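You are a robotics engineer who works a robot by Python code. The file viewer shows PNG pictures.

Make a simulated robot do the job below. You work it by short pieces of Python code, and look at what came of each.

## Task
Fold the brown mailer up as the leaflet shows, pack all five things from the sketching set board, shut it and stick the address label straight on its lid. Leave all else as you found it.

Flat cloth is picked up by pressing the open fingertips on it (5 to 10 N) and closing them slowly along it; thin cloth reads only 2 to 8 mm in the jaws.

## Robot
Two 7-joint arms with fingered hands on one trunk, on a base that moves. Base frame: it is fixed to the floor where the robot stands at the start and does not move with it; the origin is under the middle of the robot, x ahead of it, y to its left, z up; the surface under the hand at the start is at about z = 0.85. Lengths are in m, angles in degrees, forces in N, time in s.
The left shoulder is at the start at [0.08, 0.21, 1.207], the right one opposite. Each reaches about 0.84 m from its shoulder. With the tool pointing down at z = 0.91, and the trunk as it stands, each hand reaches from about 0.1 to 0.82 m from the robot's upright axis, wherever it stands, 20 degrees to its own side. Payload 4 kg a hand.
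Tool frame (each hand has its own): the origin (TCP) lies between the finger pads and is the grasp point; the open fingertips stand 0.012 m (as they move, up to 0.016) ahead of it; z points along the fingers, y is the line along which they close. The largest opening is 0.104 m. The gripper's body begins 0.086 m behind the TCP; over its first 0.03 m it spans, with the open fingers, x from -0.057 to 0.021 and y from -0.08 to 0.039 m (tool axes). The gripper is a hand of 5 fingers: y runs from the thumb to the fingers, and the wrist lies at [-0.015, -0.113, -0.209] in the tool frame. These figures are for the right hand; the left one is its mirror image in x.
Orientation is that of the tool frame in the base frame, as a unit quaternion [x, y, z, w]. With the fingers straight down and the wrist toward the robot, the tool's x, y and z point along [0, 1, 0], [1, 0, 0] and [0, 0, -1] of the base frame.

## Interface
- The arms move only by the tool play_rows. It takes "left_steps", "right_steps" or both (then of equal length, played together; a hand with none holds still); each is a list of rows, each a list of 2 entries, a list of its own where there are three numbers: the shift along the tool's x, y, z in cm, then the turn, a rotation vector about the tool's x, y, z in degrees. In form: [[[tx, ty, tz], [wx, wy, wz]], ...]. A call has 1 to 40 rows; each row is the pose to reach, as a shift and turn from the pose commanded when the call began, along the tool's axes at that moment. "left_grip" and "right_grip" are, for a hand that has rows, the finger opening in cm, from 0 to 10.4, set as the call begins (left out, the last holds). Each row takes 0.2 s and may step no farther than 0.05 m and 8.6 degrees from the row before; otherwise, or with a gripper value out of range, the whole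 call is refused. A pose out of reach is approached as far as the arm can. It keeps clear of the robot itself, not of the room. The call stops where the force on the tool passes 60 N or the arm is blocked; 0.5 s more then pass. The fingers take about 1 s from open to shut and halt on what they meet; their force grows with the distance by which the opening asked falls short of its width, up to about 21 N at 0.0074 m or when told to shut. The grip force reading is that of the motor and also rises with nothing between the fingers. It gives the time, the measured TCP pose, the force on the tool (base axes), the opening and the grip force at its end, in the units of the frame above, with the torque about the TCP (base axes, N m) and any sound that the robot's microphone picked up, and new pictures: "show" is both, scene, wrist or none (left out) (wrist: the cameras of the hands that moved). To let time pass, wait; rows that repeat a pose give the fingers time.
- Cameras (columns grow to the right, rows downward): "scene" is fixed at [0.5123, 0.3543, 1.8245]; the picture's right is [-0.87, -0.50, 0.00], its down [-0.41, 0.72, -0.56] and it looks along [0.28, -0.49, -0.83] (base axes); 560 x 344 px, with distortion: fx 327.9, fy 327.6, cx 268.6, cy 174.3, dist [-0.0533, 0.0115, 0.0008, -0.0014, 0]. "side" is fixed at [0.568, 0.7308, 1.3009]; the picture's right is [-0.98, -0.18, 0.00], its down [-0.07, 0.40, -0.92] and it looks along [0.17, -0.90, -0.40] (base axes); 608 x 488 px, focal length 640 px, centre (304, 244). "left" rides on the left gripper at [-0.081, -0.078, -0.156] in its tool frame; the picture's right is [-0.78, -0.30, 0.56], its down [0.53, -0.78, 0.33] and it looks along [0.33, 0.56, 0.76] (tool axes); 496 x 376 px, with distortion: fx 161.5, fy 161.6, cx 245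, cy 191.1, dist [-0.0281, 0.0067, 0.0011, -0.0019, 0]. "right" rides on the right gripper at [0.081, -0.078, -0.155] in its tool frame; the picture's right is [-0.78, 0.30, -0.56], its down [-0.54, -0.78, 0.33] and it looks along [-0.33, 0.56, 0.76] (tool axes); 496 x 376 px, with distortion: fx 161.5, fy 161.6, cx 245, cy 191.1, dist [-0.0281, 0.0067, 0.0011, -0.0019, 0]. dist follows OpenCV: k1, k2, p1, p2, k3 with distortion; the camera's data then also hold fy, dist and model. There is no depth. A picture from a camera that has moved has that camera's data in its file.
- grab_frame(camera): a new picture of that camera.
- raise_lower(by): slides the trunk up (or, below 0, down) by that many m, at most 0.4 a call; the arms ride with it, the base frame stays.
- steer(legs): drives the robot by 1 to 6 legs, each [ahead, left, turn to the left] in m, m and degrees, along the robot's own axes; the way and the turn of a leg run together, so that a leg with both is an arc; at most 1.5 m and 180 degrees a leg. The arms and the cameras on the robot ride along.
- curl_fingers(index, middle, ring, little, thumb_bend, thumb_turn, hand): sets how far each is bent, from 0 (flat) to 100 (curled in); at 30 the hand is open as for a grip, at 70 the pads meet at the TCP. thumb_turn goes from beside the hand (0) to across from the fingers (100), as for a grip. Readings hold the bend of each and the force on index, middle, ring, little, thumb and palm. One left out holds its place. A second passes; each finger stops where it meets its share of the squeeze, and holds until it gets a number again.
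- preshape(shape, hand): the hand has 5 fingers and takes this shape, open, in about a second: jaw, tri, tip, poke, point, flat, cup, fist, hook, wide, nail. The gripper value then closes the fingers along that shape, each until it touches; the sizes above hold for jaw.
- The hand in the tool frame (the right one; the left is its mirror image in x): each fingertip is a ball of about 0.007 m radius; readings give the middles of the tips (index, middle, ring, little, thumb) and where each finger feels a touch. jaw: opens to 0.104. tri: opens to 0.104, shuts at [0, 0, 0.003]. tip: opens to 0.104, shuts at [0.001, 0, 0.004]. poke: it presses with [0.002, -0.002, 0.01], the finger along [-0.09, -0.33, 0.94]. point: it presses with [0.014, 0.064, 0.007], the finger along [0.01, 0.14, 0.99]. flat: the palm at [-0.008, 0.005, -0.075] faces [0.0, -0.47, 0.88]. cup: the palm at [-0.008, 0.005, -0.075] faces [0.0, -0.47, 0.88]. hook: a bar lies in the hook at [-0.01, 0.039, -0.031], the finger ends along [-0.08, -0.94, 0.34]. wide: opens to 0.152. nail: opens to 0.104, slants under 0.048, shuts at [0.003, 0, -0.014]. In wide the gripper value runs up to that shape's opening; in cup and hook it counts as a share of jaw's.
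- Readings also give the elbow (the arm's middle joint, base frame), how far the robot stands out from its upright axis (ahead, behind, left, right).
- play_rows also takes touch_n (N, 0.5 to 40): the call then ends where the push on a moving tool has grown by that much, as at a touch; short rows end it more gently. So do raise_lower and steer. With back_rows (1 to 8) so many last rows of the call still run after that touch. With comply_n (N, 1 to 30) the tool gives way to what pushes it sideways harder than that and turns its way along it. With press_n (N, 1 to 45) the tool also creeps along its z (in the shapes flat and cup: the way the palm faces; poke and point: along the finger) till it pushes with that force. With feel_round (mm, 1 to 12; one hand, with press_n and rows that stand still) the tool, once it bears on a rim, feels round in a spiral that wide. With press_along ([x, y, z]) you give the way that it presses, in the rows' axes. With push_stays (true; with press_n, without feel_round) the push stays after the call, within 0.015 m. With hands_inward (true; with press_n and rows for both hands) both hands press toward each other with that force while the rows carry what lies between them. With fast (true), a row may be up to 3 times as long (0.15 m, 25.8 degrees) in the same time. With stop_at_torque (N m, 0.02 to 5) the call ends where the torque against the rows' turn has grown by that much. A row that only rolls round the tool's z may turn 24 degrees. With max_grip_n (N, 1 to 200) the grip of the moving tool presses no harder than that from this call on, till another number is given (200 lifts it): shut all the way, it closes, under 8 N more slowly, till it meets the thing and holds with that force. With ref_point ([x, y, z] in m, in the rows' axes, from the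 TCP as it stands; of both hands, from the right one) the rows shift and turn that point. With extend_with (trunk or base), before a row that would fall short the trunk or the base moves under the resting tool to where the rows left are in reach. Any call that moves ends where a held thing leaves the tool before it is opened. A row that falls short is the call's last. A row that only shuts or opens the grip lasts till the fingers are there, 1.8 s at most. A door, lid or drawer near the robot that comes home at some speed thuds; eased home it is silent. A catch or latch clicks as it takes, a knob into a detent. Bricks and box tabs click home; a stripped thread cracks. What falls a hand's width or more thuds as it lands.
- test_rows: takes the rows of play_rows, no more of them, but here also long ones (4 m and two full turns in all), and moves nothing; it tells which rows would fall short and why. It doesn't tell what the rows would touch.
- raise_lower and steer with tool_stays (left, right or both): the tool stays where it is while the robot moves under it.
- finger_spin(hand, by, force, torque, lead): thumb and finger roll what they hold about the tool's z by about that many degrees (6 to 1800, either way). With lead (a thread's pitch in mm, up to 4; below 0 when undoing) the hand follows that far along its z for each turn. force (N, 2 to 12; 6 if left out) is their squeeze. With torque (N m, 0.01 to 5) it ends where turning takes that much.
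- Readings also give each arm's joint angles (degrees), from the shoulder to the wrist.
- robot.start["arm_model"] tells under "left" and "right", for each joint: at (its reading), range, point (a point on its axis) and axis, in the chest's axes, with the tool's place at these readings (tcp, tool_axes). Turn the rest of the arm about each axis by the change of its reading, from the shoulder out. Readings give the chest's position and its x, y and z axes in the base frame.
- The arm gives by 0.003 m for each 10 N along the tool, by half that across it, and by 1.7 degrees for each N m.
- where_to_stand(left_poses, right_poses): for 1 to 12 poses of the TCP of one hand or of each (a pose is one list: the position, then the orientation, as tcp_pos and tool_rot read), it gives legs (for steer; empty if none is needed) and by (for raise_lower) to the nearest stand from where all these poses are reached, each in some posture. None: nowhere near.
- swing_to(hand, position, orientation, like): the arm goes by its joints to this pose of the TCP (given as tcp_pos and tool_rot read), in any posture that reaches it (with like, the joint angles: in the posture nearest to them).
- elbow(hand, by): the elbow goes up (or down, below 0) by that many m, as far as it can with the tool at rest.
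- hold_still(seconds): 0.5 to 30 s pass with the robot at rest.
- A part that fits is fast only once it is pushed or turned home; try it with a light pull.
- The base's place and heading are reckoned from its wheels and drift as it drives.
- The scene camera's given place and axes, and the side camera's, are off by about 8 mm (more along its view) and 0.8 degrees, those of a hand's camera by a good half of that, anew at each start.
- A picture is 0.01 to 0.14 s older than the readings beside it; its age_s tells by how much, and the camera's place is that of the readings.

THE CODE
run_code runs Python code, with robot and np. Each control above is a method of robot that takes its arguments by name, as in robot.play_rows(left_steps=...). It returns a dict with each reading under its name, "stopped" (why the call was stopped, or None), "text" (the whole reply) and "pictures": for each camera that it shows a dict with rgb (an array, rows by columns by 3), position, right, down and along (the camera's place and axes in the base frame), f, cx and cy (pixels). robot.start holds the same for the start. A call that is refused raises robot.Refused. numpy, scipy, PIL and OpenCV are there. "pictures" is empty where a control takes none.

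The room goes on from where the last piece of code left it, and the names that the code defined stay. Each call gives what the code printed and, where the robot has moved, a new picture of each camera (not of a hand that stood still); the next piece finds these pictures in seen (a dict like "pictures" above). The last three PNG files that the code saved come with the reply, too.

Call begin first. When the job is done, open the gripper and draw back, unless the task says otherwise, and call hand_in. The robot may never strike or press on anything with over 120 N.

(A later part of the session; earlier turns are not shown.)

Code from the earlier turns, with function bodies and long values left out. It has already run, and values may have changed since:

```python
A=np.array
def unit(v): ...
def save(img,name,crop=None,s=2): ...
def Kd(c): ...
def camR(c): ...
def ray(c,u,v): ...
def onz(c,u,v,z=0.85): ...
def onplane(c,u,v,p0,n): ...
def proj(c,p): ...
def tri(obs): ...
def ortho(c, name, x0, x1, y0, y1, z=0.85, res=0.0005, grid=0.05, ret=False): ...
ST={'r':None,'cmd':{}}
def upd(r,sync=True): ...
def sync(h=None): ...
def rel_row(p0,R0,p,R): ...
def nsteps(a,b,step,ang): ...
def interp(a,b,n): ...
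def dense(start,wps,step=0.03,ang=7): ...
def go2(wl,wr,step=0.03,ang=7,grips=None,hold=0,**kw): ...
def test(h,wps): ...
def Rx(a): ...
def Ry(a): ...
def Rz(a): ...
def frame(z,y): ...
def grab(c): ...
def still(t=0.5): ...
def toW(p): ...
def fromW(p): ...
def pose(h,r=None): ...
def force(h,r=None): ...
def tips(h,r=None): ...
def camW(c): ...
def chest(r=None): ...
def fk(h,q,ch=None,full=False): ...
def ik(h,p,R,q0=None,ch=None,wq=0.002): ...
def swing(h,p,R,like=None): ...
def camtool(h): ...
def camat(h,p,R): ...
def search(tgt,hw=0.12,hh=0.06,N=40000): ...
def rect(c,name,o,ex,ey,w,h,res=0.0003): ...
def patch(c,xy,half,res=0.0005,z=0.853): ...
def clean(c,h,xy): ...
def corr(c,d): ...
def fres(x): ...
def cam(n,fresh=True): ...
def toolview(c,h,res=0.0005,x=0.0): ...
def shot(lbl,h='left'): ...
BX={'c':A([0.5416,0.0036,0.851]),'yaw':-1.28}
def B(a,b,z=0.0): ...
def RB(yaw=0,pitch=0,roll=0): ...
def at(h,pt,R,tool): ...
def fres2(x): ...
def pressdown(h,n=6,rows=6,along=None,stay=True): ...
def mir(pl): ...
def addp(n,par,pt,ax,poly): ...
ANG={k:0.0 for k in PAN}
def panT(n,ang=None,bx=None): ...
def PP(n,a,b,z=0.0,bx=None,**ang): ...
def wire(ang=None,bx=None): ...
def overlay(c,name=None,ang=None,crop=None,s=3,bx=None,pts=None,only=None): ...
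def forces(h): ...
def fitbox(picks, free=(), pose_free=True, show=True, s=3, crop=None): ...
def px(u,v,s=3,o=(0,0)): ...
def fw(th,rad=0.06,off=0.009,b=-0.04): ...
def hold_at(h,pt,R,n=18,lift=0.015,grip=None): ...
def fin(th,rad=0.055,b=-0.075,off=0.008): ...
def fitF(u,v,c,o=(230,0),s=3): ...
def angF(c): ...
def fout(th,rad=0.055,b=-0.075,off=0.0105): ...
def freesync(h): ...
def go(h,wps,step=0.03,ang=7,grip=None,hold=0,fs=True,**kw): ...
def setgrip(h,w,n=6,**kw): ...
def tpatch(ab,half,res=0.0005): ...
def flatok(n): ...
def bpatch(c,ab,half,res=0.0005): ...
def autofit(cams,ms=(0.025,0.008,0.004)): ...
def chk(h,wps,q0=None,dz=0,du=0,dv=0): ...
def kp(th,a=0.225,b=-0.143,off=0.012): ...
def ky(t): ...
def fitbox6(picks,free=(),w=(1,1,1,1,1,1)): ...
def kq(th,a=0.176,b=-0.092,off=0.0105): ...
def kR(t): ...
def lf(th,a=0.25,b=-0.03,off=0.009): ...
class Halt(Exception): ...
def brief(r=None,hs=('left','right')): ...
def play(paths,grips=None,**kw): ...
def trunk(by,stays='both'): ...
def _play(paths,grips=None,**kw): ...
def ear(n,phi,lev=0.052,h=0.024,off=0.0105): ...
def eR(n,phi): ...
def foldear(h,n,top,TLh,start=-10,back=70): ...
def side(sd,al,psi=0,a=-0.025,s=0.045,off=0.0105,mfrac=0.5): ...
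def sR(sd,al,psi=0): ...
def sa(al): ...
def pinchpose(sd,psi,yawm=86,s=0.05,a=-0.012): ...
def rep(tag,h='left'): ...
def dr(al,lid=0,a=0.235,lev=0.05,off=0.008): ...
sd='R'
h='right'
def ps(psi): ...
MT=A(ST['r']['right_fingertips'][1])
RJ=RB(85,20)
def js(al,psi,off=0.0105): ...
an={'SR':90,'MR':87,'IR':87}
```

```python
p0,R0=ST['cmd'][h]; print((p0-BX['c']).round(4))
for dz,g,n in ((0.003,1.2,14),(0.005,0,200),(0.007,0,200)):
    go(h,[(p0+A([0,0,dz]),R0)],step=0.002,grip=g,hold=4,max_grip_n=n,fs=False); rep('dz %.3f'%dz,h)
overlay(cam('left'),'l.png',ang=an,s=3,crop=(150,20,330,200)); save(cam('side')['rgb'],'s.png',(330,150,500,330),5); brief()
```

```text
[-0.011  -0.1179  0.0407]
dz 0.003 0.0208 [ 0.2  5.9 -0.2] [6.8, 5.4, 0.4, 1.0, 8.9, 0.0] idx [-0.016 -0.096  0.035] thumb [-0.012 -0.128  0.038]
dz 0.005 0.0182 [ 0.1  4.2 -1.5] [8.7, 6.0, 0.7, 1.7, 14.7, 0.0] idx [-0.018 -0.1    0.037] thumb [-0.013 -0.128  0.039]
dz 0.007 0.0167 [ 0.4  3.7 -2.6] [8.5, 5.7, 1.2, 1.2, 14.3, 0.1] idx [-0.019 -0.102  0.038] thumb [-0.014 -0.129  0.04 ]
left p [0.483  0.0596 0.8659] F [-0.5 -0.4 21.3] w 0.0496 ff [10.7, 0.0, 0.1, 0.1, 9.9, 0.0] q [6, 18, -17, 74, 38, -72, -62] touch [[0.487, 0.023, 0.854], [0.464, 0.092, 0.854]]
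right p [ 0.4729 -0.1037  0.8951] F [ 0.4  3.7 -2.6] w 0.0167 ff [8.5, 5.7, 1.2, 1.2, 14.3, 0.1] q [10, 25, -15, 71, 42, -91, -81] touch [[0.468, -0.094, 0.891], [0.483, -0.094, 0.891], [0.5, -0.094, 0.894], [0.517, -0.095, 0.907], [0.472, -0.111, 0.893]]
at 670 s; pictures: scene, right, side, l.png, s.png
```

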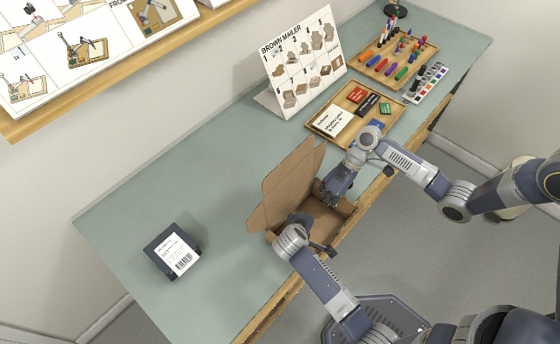

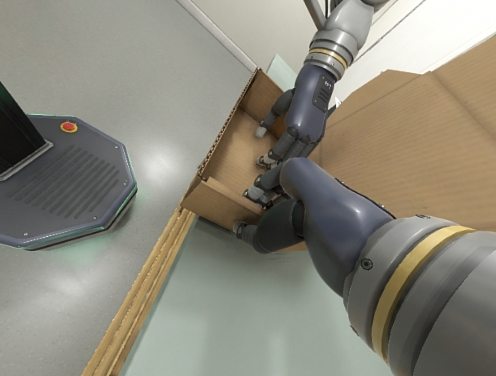

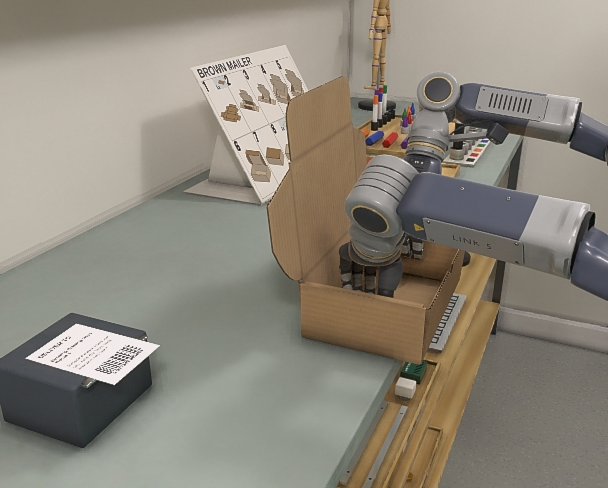

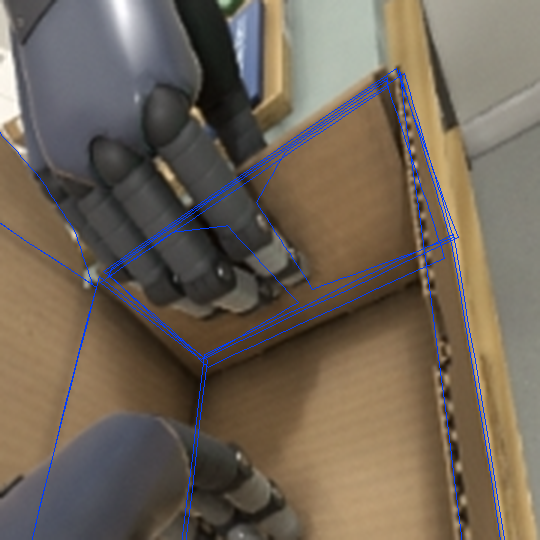

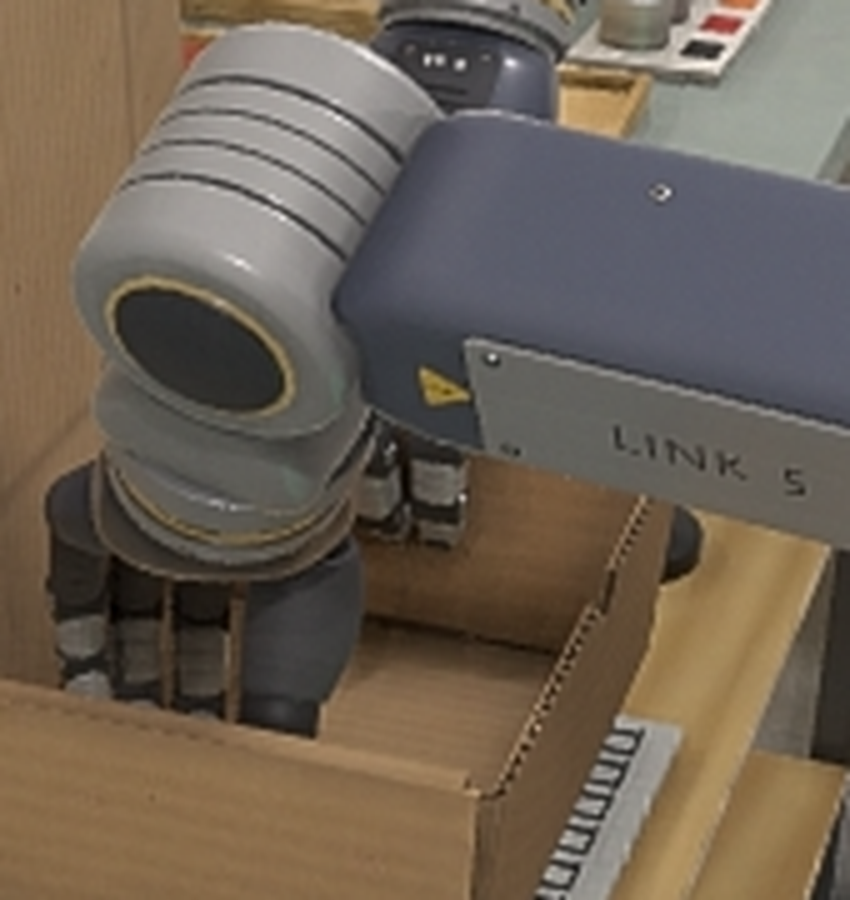

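```python
p1,R1=ST['cmd'][h]
for pt in (1,3,5,7):
    go(h,[(p1,RB(86,pt))],ang=1,hold=3,fs=False); rep('pitch %d'%pt,h)
    if ST['r']['right_grip_width']<0.0082: break
overlay(cam('left'),'l.png',ang=an,s=3,crop=(150,20,330,200)); save(cam('side')['rgb'],'s.png',(330,150,500,330),5); brief()
```

```text
pitch 1 0.0157 [ 0.3  1.2 -2.3] [7.5, 4.6, 0.7, 1.3, 14.0, 0.0] idx [-0.019 -0.103  0.04 ] thumb [-0.013 -0.128  0.041]
pitch 3 0.0151 [-0.5  0.2 -2.5] [7.2, 4.3, 0.6, 1.8, 13.9, 0.0] idx [-0.019 -0.103  0.041] thumb [-0.014 -0.128  0.041]
pitch 5 0.014 [-1.1 -0.3 -2.5] [6.8, 4.4, 1.2, 1.6, 14.6, 0.0] idx [-0.017 -0.105  0.042] thumb [-0.013 -0.128  0.041]
pitch 7 0.0137 [-0.7 -2.4 -2.4] [5.5, 3.2, 0.7, 1.3, 14.4, 0.0] idx [-0.017 -0.105  0.044] thumb [-0.013 -0.128  0.04 ]
left p [0.4825 0.0579 0.8667] F [-0.4  0.5 21.1] w 0.0496 ff [13.2, 0.1, 0.0, 0.0, 8.1, 0.1] q [6, 18, -17, 74, 38, -72, -62] touch [[0.486, 0.022, 0.855], [0.465, 0.091, 0.855]]
right p [ 0.4747 -0.1036  0.8974] F [-0.7 -2.4 -2.4] w 0.0137 ff [5.5, 3.2, 0.7, 1.3, 14.4, 0.0] q [12, 25, -12, 69, 49, -91, -86] touch [[0.47, -0.099, 0.895], [0.485, -0.098, 0.896], [0.503, -0.098, 0.899], [0.518, -0.097, 0.911], [0.474, -0.11, 0.896]]
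at 675 s; pictures: scene, right, side, l.png, s.png
```

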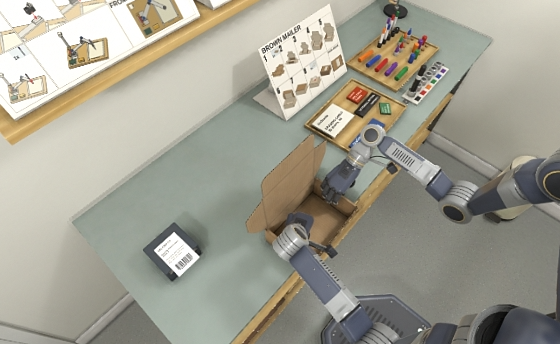

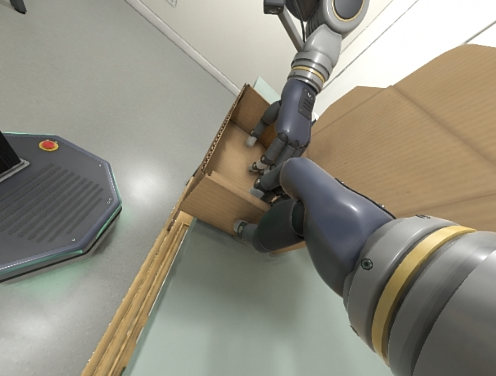

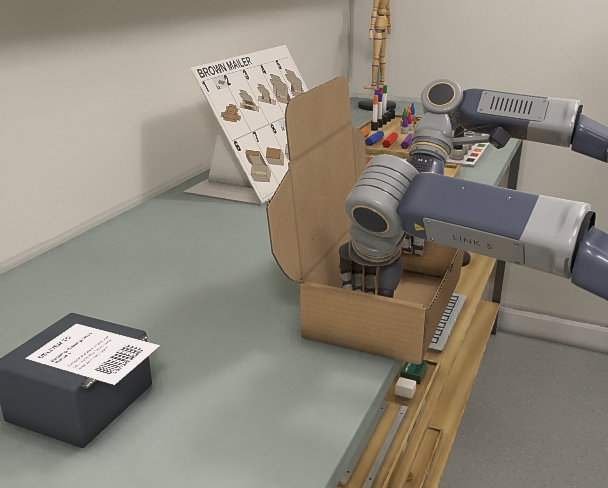

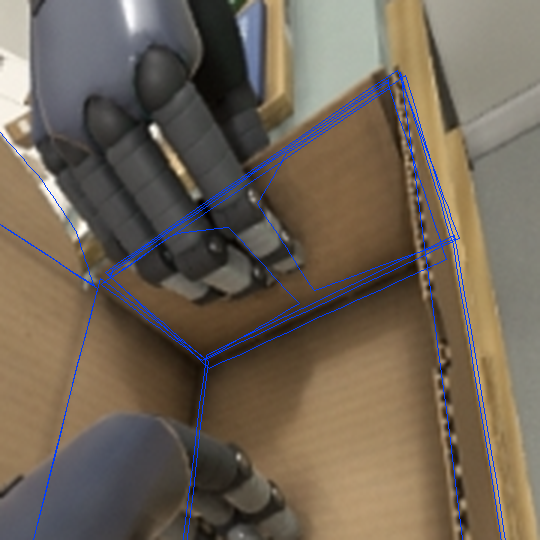

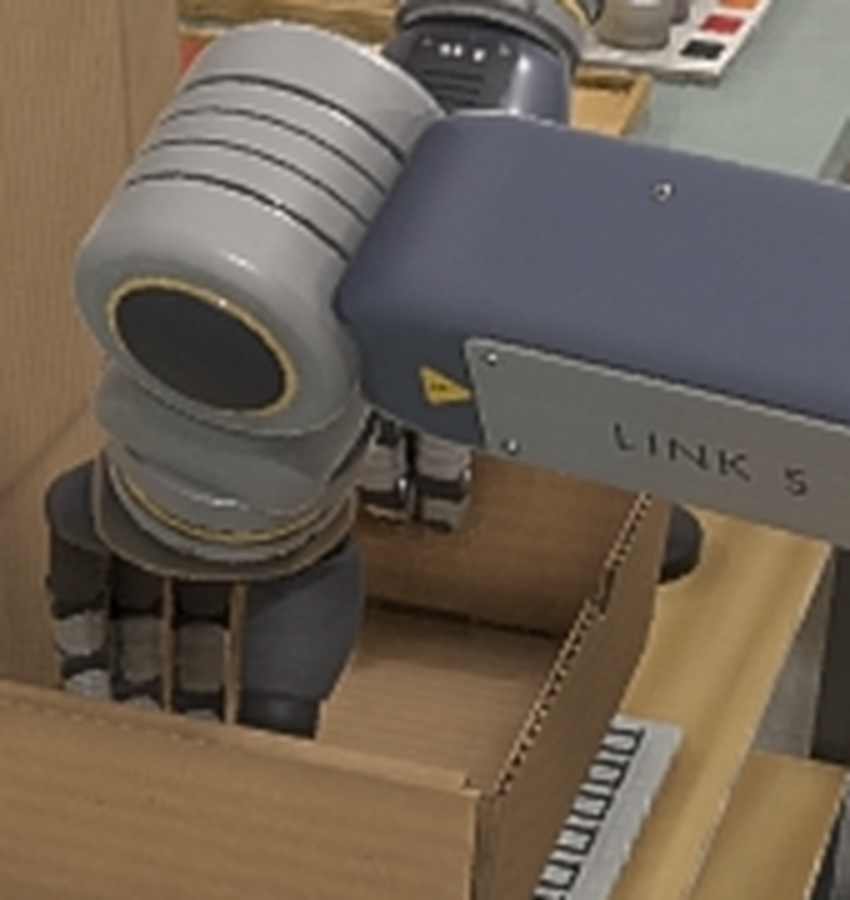

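```python
for db,pt in ((-0.002,7),(-0.004,7),(-0.006,7),(-0.006,9)):
    go(h,[(p1+A([0,db,0]),RB(86,pt))],ang=1,step=0.001,hold=3,fs=False); rep('db %.3f pitch %d'%(db,pt),h)
    if ST['r']['right_grip_width']<0.0082: break
overlay(cam('left'),'l.png',ang=an,s=3,crop=(150,20,330,200)); save(cam('side')['rgb'],'s.png',(330,150,500,330),5); brief()
```

```text
db -0.002 pitch 7 0.009 [-0.9 -0.8 -2. ] [6.6, 4.8, 0.8, 2.6, 15.2, 0.1] idx [-0.017 -0.108  0.043] thumb [-0.013 -0.128  0.042]
db -0.004 pitch 7 0.0073 [-0.7  2.7 -2.2] [8.5, 5.9, 1.3, 2.8, 15.3, 0.0] idx [-0.017 -0.109  0.042] thumb [-0.013 -0.128  0.04 ]
left p [0.4824 0.0584 0.8663] F [-0.1 -0.7 20.2] w 0.0495 ff [10.4, 0.1, 0.0, 0.1, 10.1, 0.1] q [6, 18, -17, 74, 38, -72, -62] touch [[0.487, 0.023, 0.854], [0.466, 0.09, 0.855]]
right p [ 0.4738 -0.1063  0.8968] F [-0.7  2.7 -2.2] w 0.0073 ff [8.5, 5.9, 1.3, 2.8, 15.3, 0.0] q [13, 25, -12, 69, 49, -92, -87] touch [[0.469, -0.1, 0.894], [0.485, -0.1, 0.895], [0.501, -0.101, 0.9], [0.517, -0.1, 0.911], [0.473, -0.11, 0.893]]
at 677 s; pictures: scene, right, side, l.png, s.png
```

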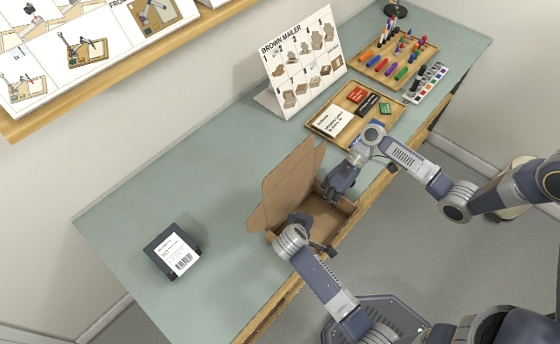

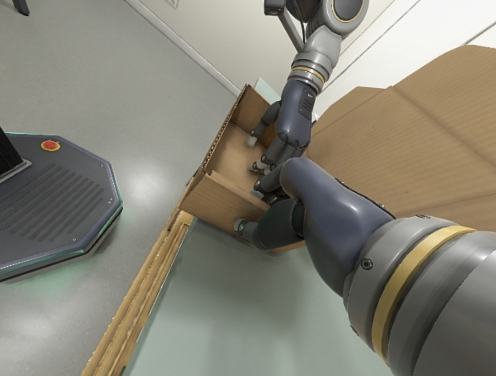

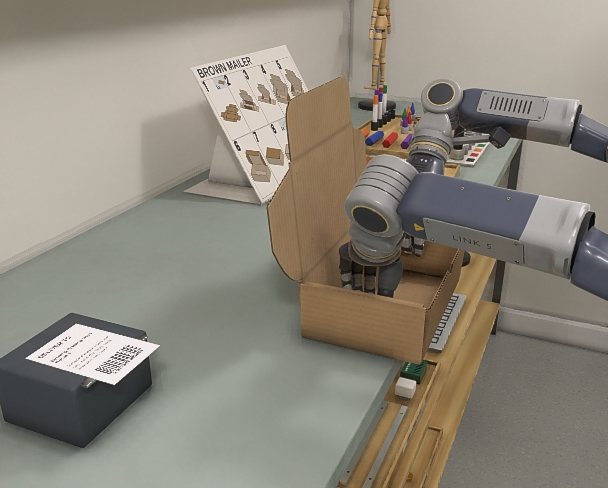

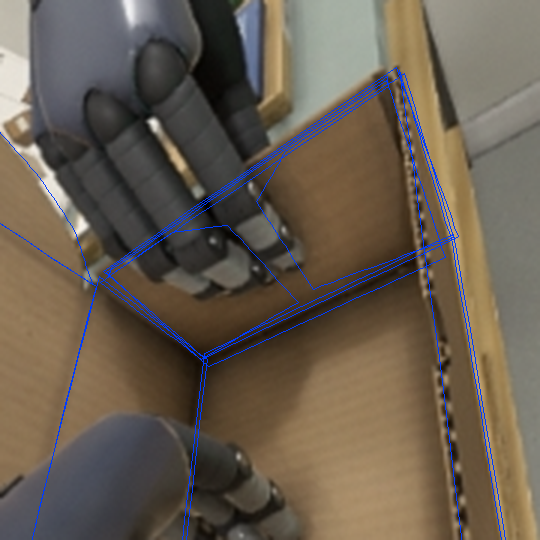

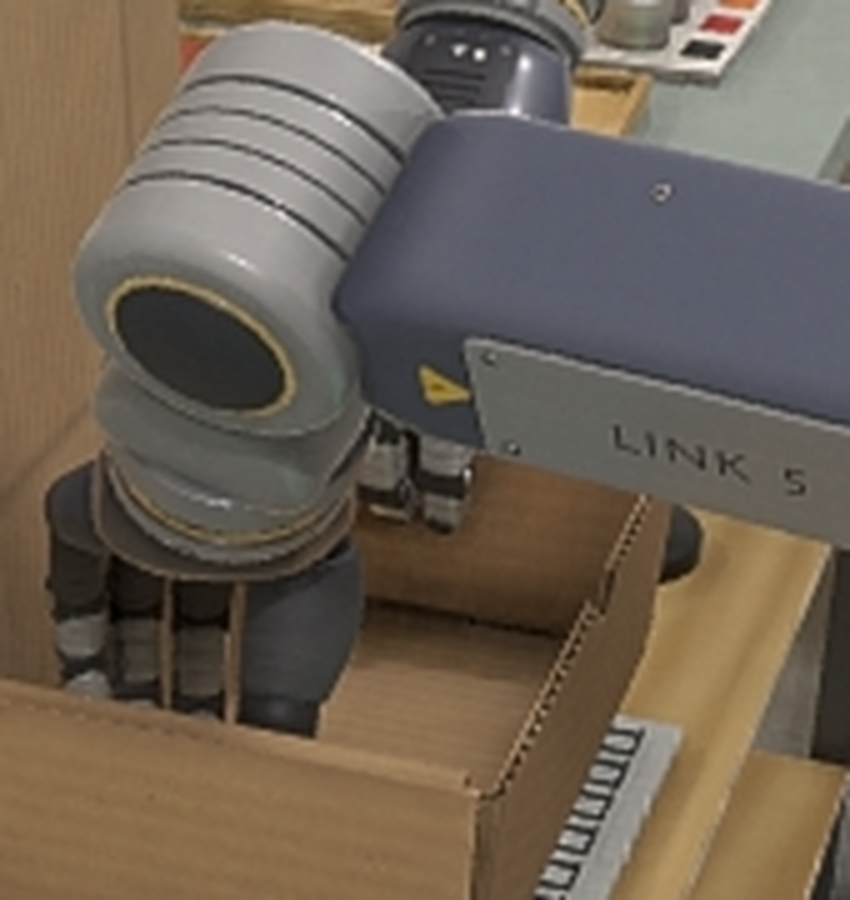

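```python
p2,_=ST['cmd'][h]
for dz,pt in ((-0.002,4),(-0.004,1),(-0.005,-2),(-0.006,-4)):
    go(h,[(p2+A([0,0,dz]),RB(86,pt))],ang=1.5,step=0.001,hold=2,fs=False); rep('dz %.3f pitch %d'%(dz,pt),h)
overlay(cam('left'),'l.png',ang=an,s=3,crop=(150,20,330,200)); save(cam('side')['rgb'],'s.png',(330,150,500,330),5); brief()
```

```text
dz -0.002 pitch 4 0.0071 [-1.4  2.2 -0.8] [8.9, 6.3, 1.2, 2.2, 14.9, 0.0] idx [-0.016 -0.109  0.04 ] thumb [-0.012 -0.128  0.039]
dz -0.004 pitch 1 0.0069 [-1.6  2.1  0.1] [8.8, 6.3, 1.1, 1.3, 15.2, 0.1] idx [-0.016 -0.109  0.039] thumb [-0.011 -0.128  0.039]
dz -0.005 pitch -2 0.0068 [-2.   2.5  0. ] [8.6, 6.3, 0.8, 3.2, 15.9, 0.1] idx [-0.015 -0.109  0.038] thumb [-0.012 -0.129  0.038]
dz -0.006 pitch -4 0.0068 [-2.4  3.5 -0.2] [9.3, 6.8, 0.7, 3.4, 16.7, 0.0] idx [-0.015 -0.108  0.038] thumb [-0.011 -0.128  0.039]
left p [0.4822 0.0583 0.8651] F [ 1.2 -0.6 18.7] w 0.0493 ff [7.2, 0.1, 0.1, 0.1, 11.5, 0.0] q [6, 18, -17, 74, 38, -72, -62] touch [[0.486, 0.023, 0.854], [0.466, 0.089, 0.853]]
right p [ 0.4764 -0.1053  0.8941] F [-2.4  3.5 -0.2] w 0.0068 ff [9.3, 6.8, 0.7, 3.4, 16.7, 0.0] q [10, 25, -16, 72, 40, -91, -80] touch [[0.472, -0.101, 0.891], [0.487, -0.101, 0.891], [0.503, -0.101, 0.895], [0.521, -0.1, 0.906], [0.475, -0.111, 0.893]]
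at 681 s; pictures: scene, right, side, l.png, s.png
```

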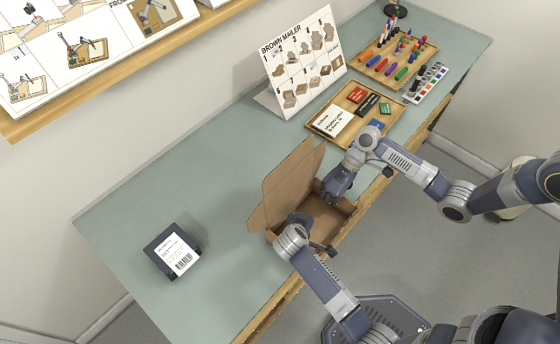

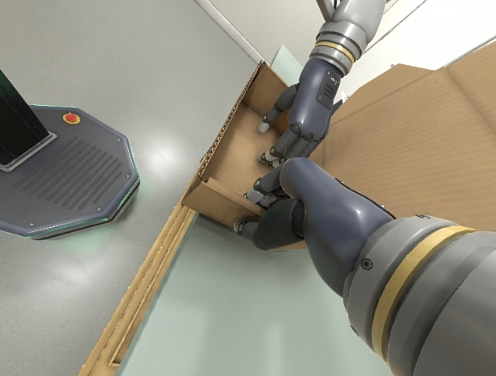

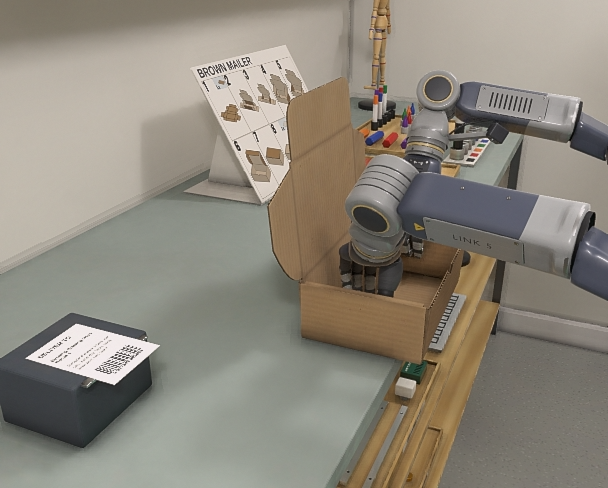

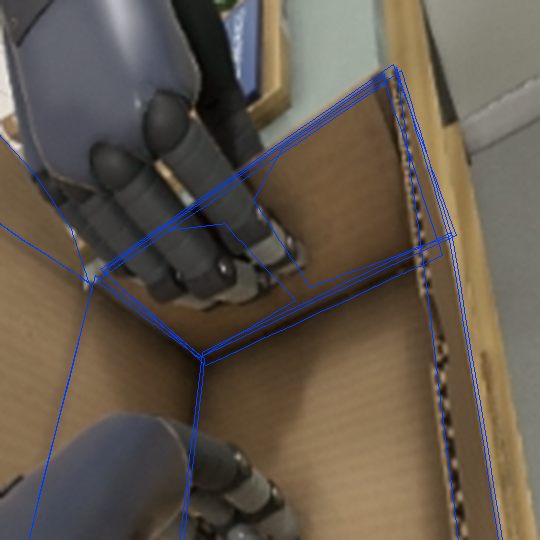

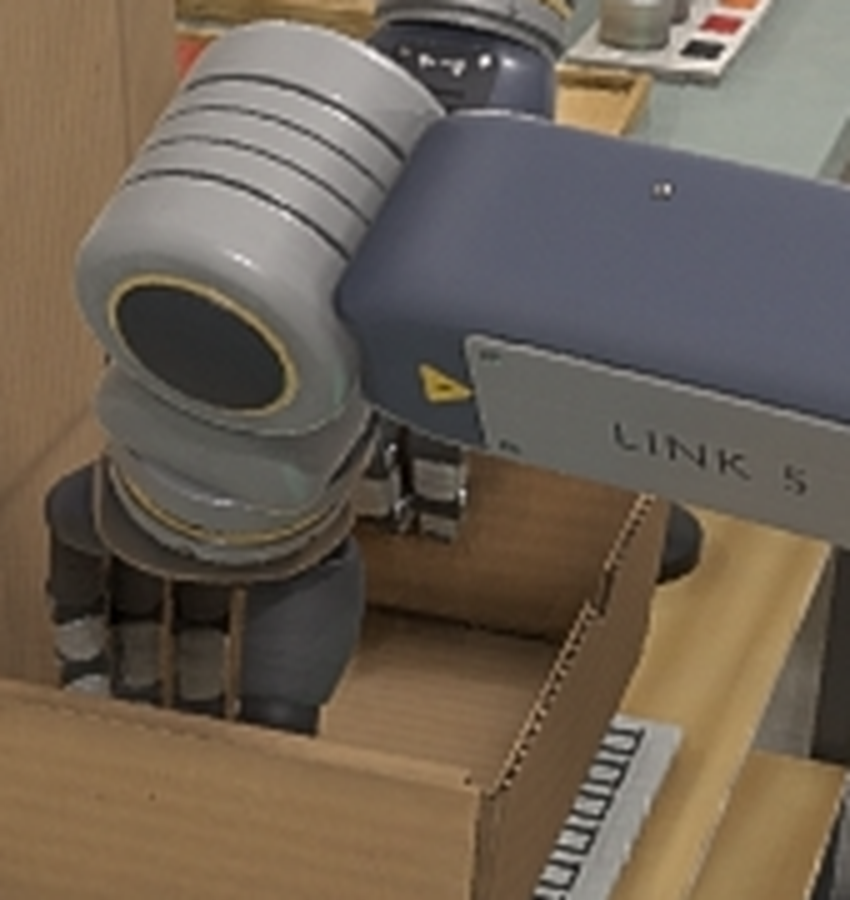

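```python
p3,R3=ST['cmd'][h]
go(h,[(p3+A([-0.001,0.002,0]),RB(86,-3))],step=0.001,hold=2,fs=False); rep('centre',h)
for n in (10,5,2):
    setgrip(h,0,4,max_grip_n=n); rep('n%d'%n,h)
setgrip(h,1.4,5,max_grip_n=200); rep('open',h)
overlay(cam('left'),'l.png',ang=an,s=3,crop=(150,20,330,200)); save(cam('side')['rgb'],'s.png',(330,150,500,330),5); brief()
```

```text
centre 0.0068 [1.3 0.9 1.9] [8.6, 6.1, 0.5, 3.1, 18.0, 0.1] idx [-0.016 -0.111  0.037] thumb [-0.011 -0.129  0.038]
SOUND ['heard: click, click']
n10 0.0072 [2.6 0.4 2.1] [3.2, 3.5, 0.6, 2.2, 9.1, 0.0] idx [-0.016 -0.109  0.038] thumb [-0.012 -0.128  0.038]
n5 0.0081 [2.  1.  2.2] [1.2, 2.1, 0.7, 1.5, 4.6, 0.1] idx [-0.018 -0.108  0.035] thumb [-0.012 -0.129  0.038]
n2 0.0081 [1.8 1.2 1.7] [0.2, 1.0, 0.0, 1.9, 2.2, 0.0] idx [-0.018 -0.108  0.035] thumb [-0.014 -0.13   0.038]
SOUND ['heard: click, click']
open 0.0135 [0.1 0.4 0.5] [0.0, 0.0, 0.0, 0.0, 0.0, 0.1] idx [-0.018 -0.104  0.036] thumb [-0.013 -0.133  0.038]
left p [0.4825 0.0581 0.865 ] F [-0.1 -0.4 19.8] w 0.0496 ff [7.9, 0.1, 0.0, 0.0, 12.0, 0.1] q [6, 18, -17, 74, 38, -72, -62] touch [[0.487, 0.022, 0.853], [0.466, 0.089, 0.853]]
right p [ 0.4735 -0.1056  0.8933] F [0.1 0.4 0.5] w 0.0135 ff [0.0, 0.0, 0.0, 0.0, 0.0, 0.1] q [10, 25, -15, 72, 41, -91, -80] touch []
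at 687 s; pictures: scene, right, side, l.png, s.png
```

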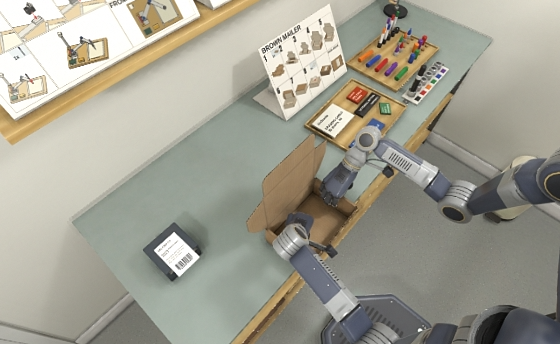

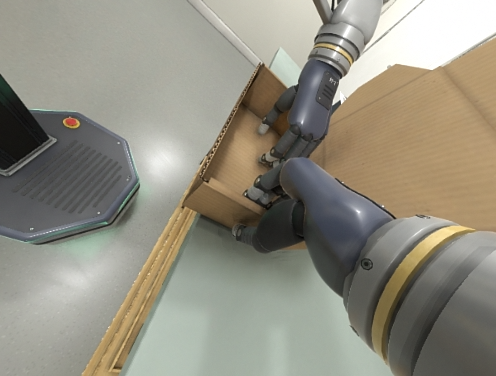

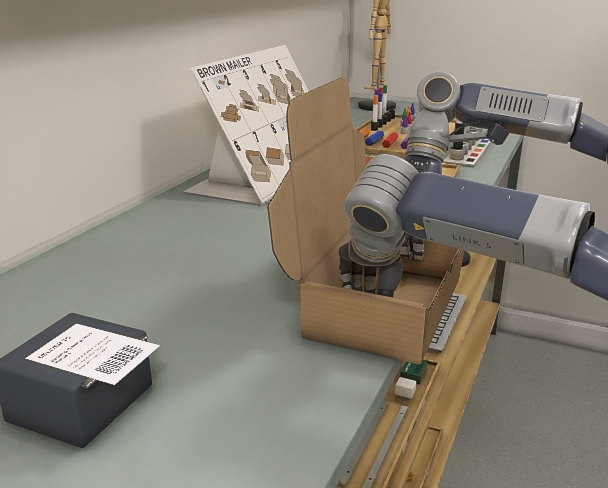

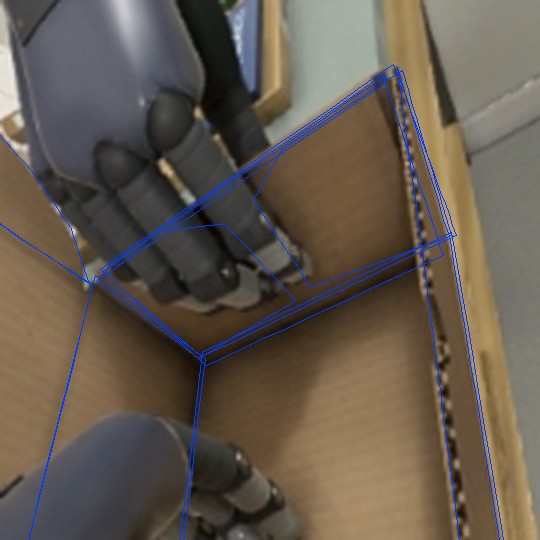

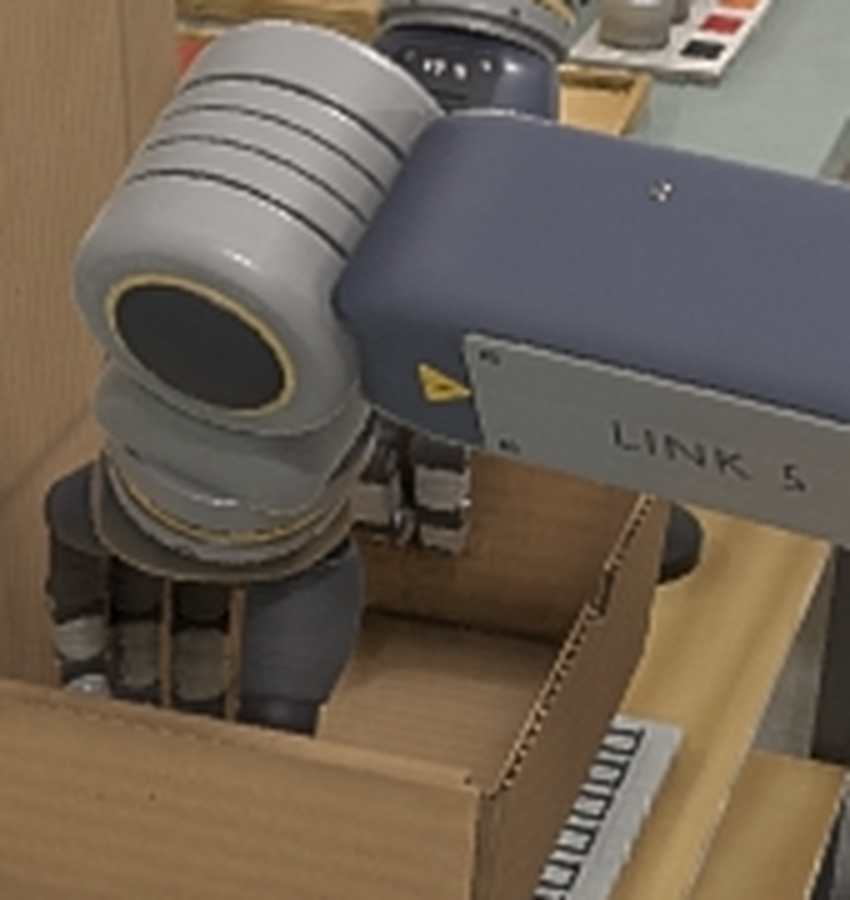

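```python
setgrip(h,4,5); rep('open',h)
p,R=pose(h)
go(h,[(p+A([0,0,0.10]),R),(B(-0.04,-0.17,0.17),RB(50,5))],step=0.015)
overlay(cam('left'),'l0.png',ang={'SR':90,'MR':90,'IR':90},s=2)
sync('left'); p,R=pose('left')
go('left',[(p+A([0,0,0.02]),R)],step=0.005)
go('left',[(p+A([0,0,0.12]),R),(B(-0.03,0.14,0.17),RB(-55,5))],step=0.02)
ANG.update(SR=90,MR=90,IR=90,FR=90,KR=90,lid=-4,K=88,F=88)
overlay(cam('left'),'l.png',s=3,crop=(130,0,420,290)); overlay(cam('right'),'r.png',s=3,crop=(80,0,370,290)); brief()
```

```text
open 0.0388 [ 0.1 -0.1 -0.1] [0.0, 0.0, 0.1, 0.0, 0.0, 0.1] idx [-0.018 -0.091  0.034] thumb [-0.014 -0.146  0.038]
!! left off by 0.010 | None
left p [0.4541 0.1531 1.023 ] F [-0.9 -0.3  0.2] w 0.0496 ff [0.1, 0.0, 0.1, 0.0, 0.0, 0.1] q [18, 18, -8, 105, 40, -98, -49] touch []
right p [ 0.4479 -0.1579  1.0213] F [-1.5  0.1 -0.5] w 0.0388 ff [0.1, 0.0, 0.1, 0.1, 0.0, 0.1] q [16, 15, -5, 108, 38, -97, -48] touch []
at 696 s; pictures: scene, right, left, side, l0.png, l.png, r.png
```

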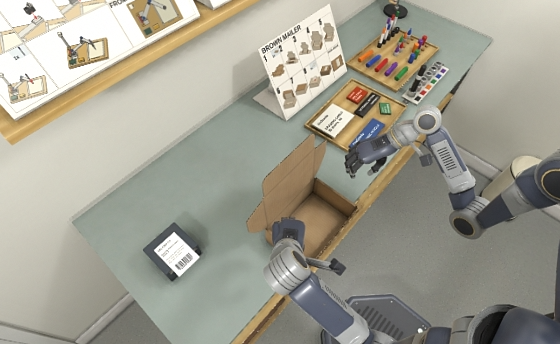

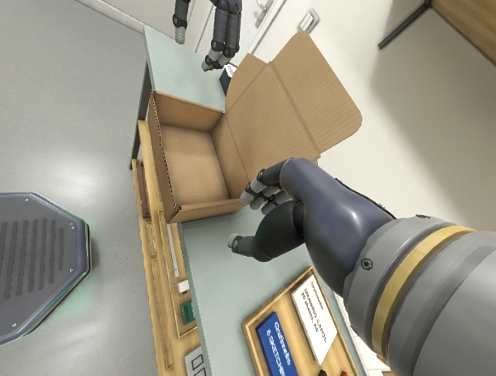

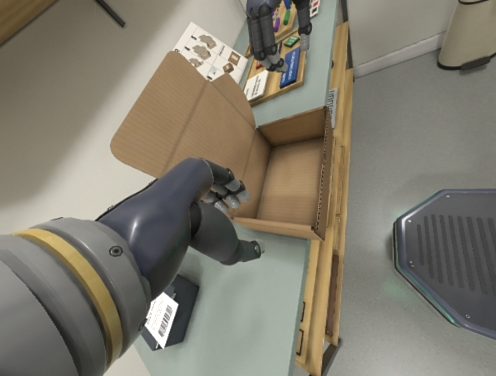

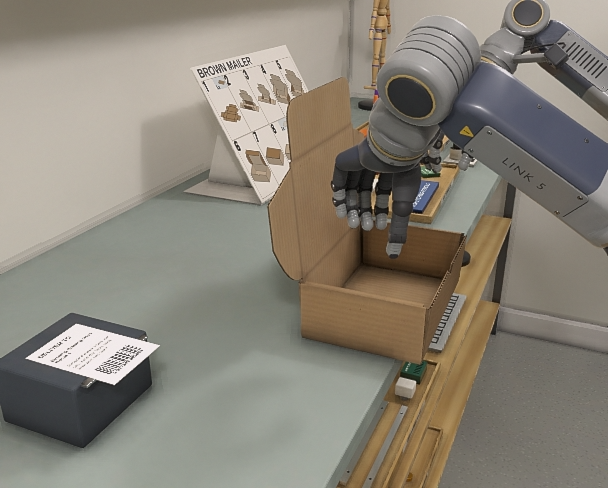

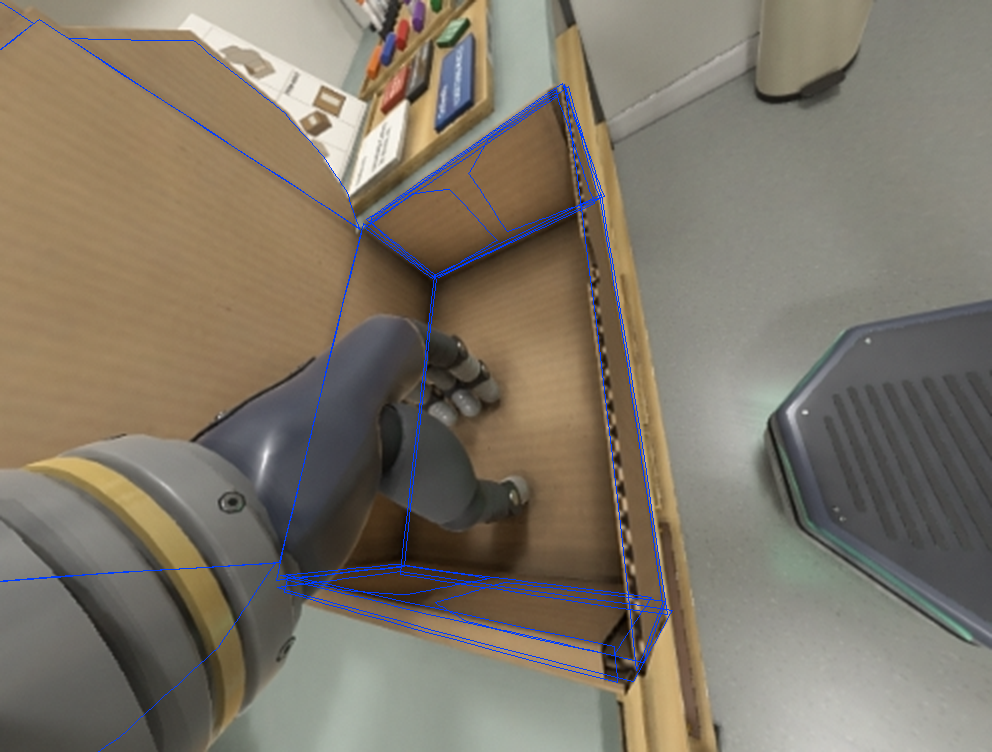

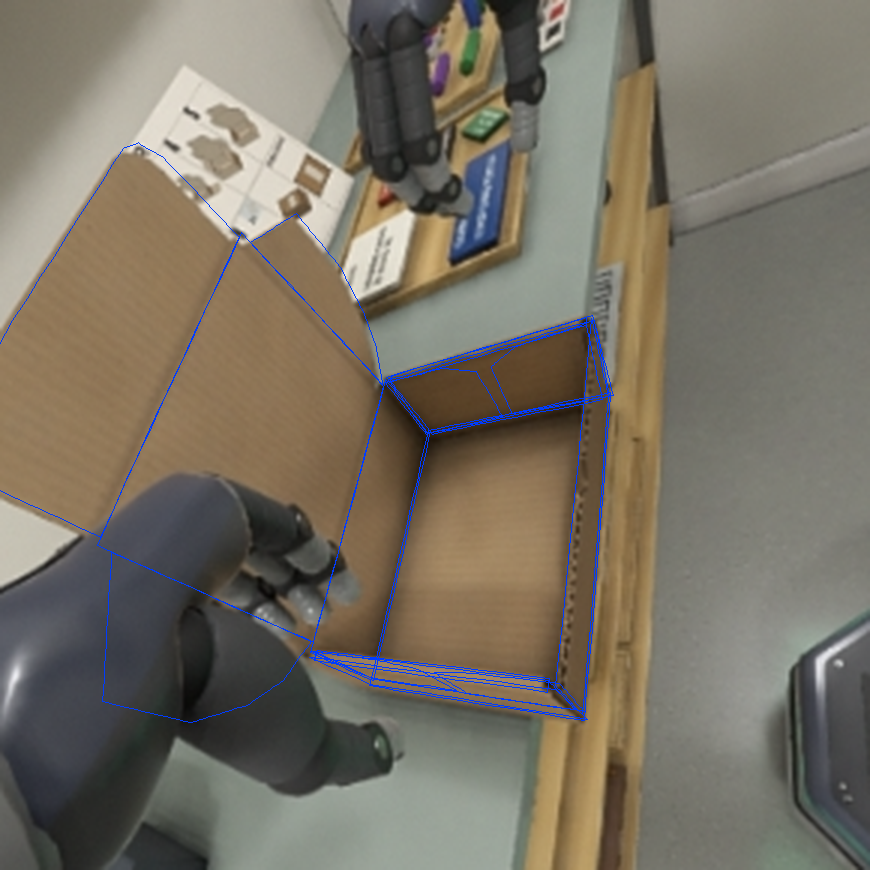

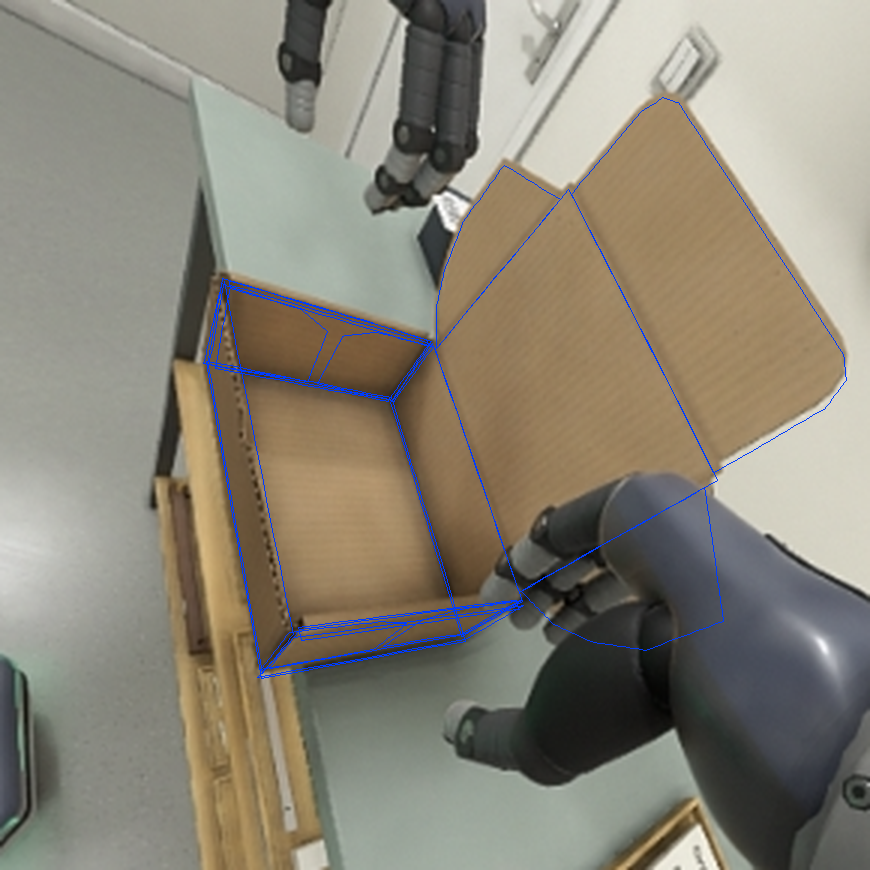

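```python
RL=RB(-86,0); RRt=RB(86,0)
pl=B(-0.015,0.1205,0.055); pr=B(-0.015,-0.1195,0.055)
chk('left',[(pl+A([0,0,0.06]),RL),(pl,RL),(pl+A([0.05,0,0]),RL)]); chk('right',[(pr+A([0,0,0.06]),RRt),(pr,RRt),(pr+A([0.05,0,0]),RRt)])
go2([(pl+A([0,0,0.065]),RL)],[(pr+A([0,0,0.065]),RRt)],grips={'left':4,'right':4},hold=2)
go2([(pl,RL)],[(pr,RRt)],step=0.012,hold=2)
brief(); rep('l','left'); rep('r','right')
```

```text
l [0.47  0.133 0.969] err 0.0000 0.0 [  15.   28.  -14.   82.   45. -103.  -75.] elb [0.2  0.25 1.06] wr [0.48 0.25 1.18]
l [0.47  0.133 0.909] err 0.0000 0.0 [ 16.  24. -15.  75.  43. -95. -82.] elb [0.18 0.24 1.05] wr [0.48 0.25 1.12]
l [0.52  0.133 0.909] err 0.0000 0.0 [ 13.  34. -14.  61.  45. -91. -84.] elb [0.23 0.25 1.08] wr [0.53 0.25 1.12]
r [ 0.472 -0.107  0.969] err 0.0000 0.0 [  10.   28.  -13.   81.   44. -101.  -74.] elb [ 0.2  -0.24  1.06] wr [ 0.48 -0.22  1.18]
r [ 0.472 -0.107  0.909] err 0.0000 0.0 [ 10.  25. -13.  74.  42. -93. -80.] elb [ 0.19 -0.23  1.06] wr [ 0.48 -0.22  1.12]
r [ 0.522 -0.107  0.909] err 0.0000 0.0 [  8.  35. -13.  60.  44. -89. -83.] elb [ 0.23 -0.24  1.08] wr [ 0.53 -0.22  1.12]
left p [0.4684 0.1324 0.9076] F [ 0.  -0.2 -0.2] w 0.0387 ff [0.0, 0.0, 0.1, 0.1, 0.0, 0.0] q [16, 24, -15, 76, 43, -95, -82] touch []
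right p [ 0.4699 -0.1046  0.9072] F [ 0.6 -0.1 -0.6] w 0.0388 ff [0.0, 0.0, 0.0, 0.0, 0.0, 0.1] q [11, 24, -14, 75, 43, -93, -80] touch []
l 0.0387 [ 0.  -0.2 -0.2] [0.0, 0.0, 0.1, 0.1, 0.0, 0.0] idx [-0.021  0.093  0.05 ] thumb [-0.018  0.148  0.051]
r 0.0388 [ 0.6 -0.1 -0.6] [0.0, 0.0, 0.0, 0.0, 0.0, 0.1] idx [-0.021 -0.09   0.05 ] thumb [-0.018 -0.145  0.05 ]
at 701 s; pictures: scene, right, left, side
```

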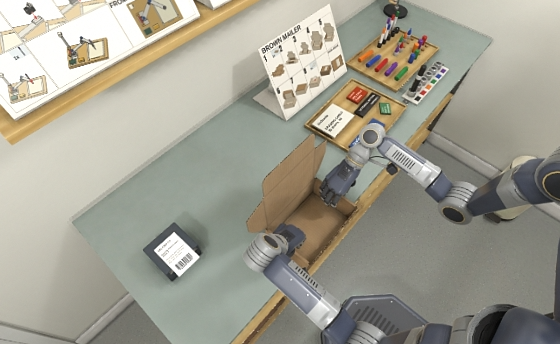

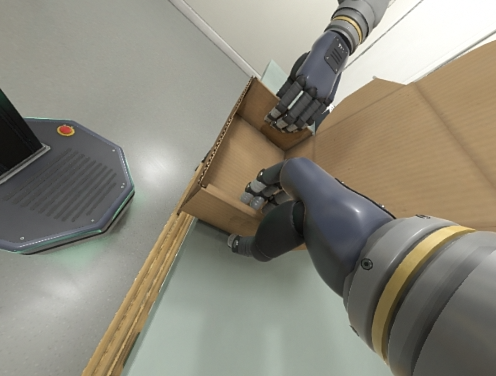

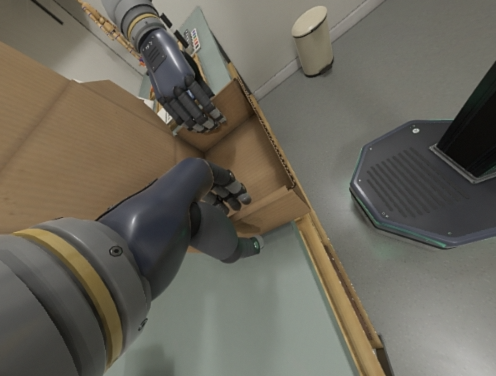

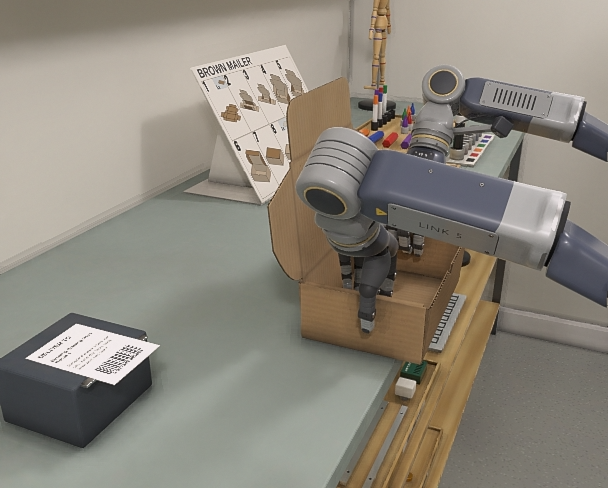

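```python
go2([(pl,RL)],[(pr,RRt)],grips={'left':0,'right':0},hold=8,max_grip_n=6)
rep('l','left'); rep('r','right')
d=A([0.05,0,0.0005])
go2([(pl+d,RL)],[(pr+d,RRt)],step=0.005,hold=2)
rep('l','left'); rep('r','right')
go2([(pl+d,RL)],[(pr+d,RRt)],grips={'left':4,'right':4},hold=5,max_grip_n=200)
go2([(pl+d+A([0,0,0.07]),RL),(A([0.46,0.17,1.02]),RB(-50,8))],[(pr+d+A([0,0,0.07]),RRt),(A([0.46,-0.16,1.02]),RB(50,8))],step=0.02,hold=2)
BX['c']=BX['c']+A([0.05,0,0])
cl=cam('left'); cr=cam('right')
overlay(cl,'l.png',s=3,crop=(100,0,390,290)); overlay(cr,'r.png',s=3,crop=(110,0,400,290)); brief()
```

```text
l 0.0023 [-0.3 -1.6  1. ] [2.0, 2.8, 2.8, 1.6, 6.8, 0.1] idx [-0.021  0.112  0.051] thumb [-0.016  0.132  0.052]
r 0.0036 [0.1 1.3 0.1] [2.6, 1.9, 3.2, 0.7, 6.0, 0.0] idx [-0.022 -0.108  0.05 ] thumb [-0.018 -0.128  0.051]
l 0.0028 [-0.2 -1.1  0.2] [1.3, 2.0, 2.9, 1.8, 6.9, 0.1] idx [0.029 0.11  0.052] thumb [0.033 0.131 0.05 ]
r 0.0035 [0.8 1.4 0. ] [2.4, 1.5, 2.6, 0.6, 5.9, 0.0] idx [ 0.029 -0.109  0.05 ] thumb [ 0.034 -0.129  0.051]
left p [0.4595 0.1691 1.0193] F [-0.1 -0.2 -0.1] w 0.0391 ff [0.0, 0.1, 0.0, 0.0, 0.1, 0.1] q [19, 15, -5, 106, 40, -95, -50] touch []
right p [ 0.46   -0.1595  1.0173] F [-0.2 -0.5  0.2] w 0.0393 ff [0.0, 0.0, 0.0, 0.0, 0.0, 0.1] q [18, 15, -6, 105, 41, -94, -50] touch []
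at 712 s; pictures: scene, right, left, side, l.png, r.png
```

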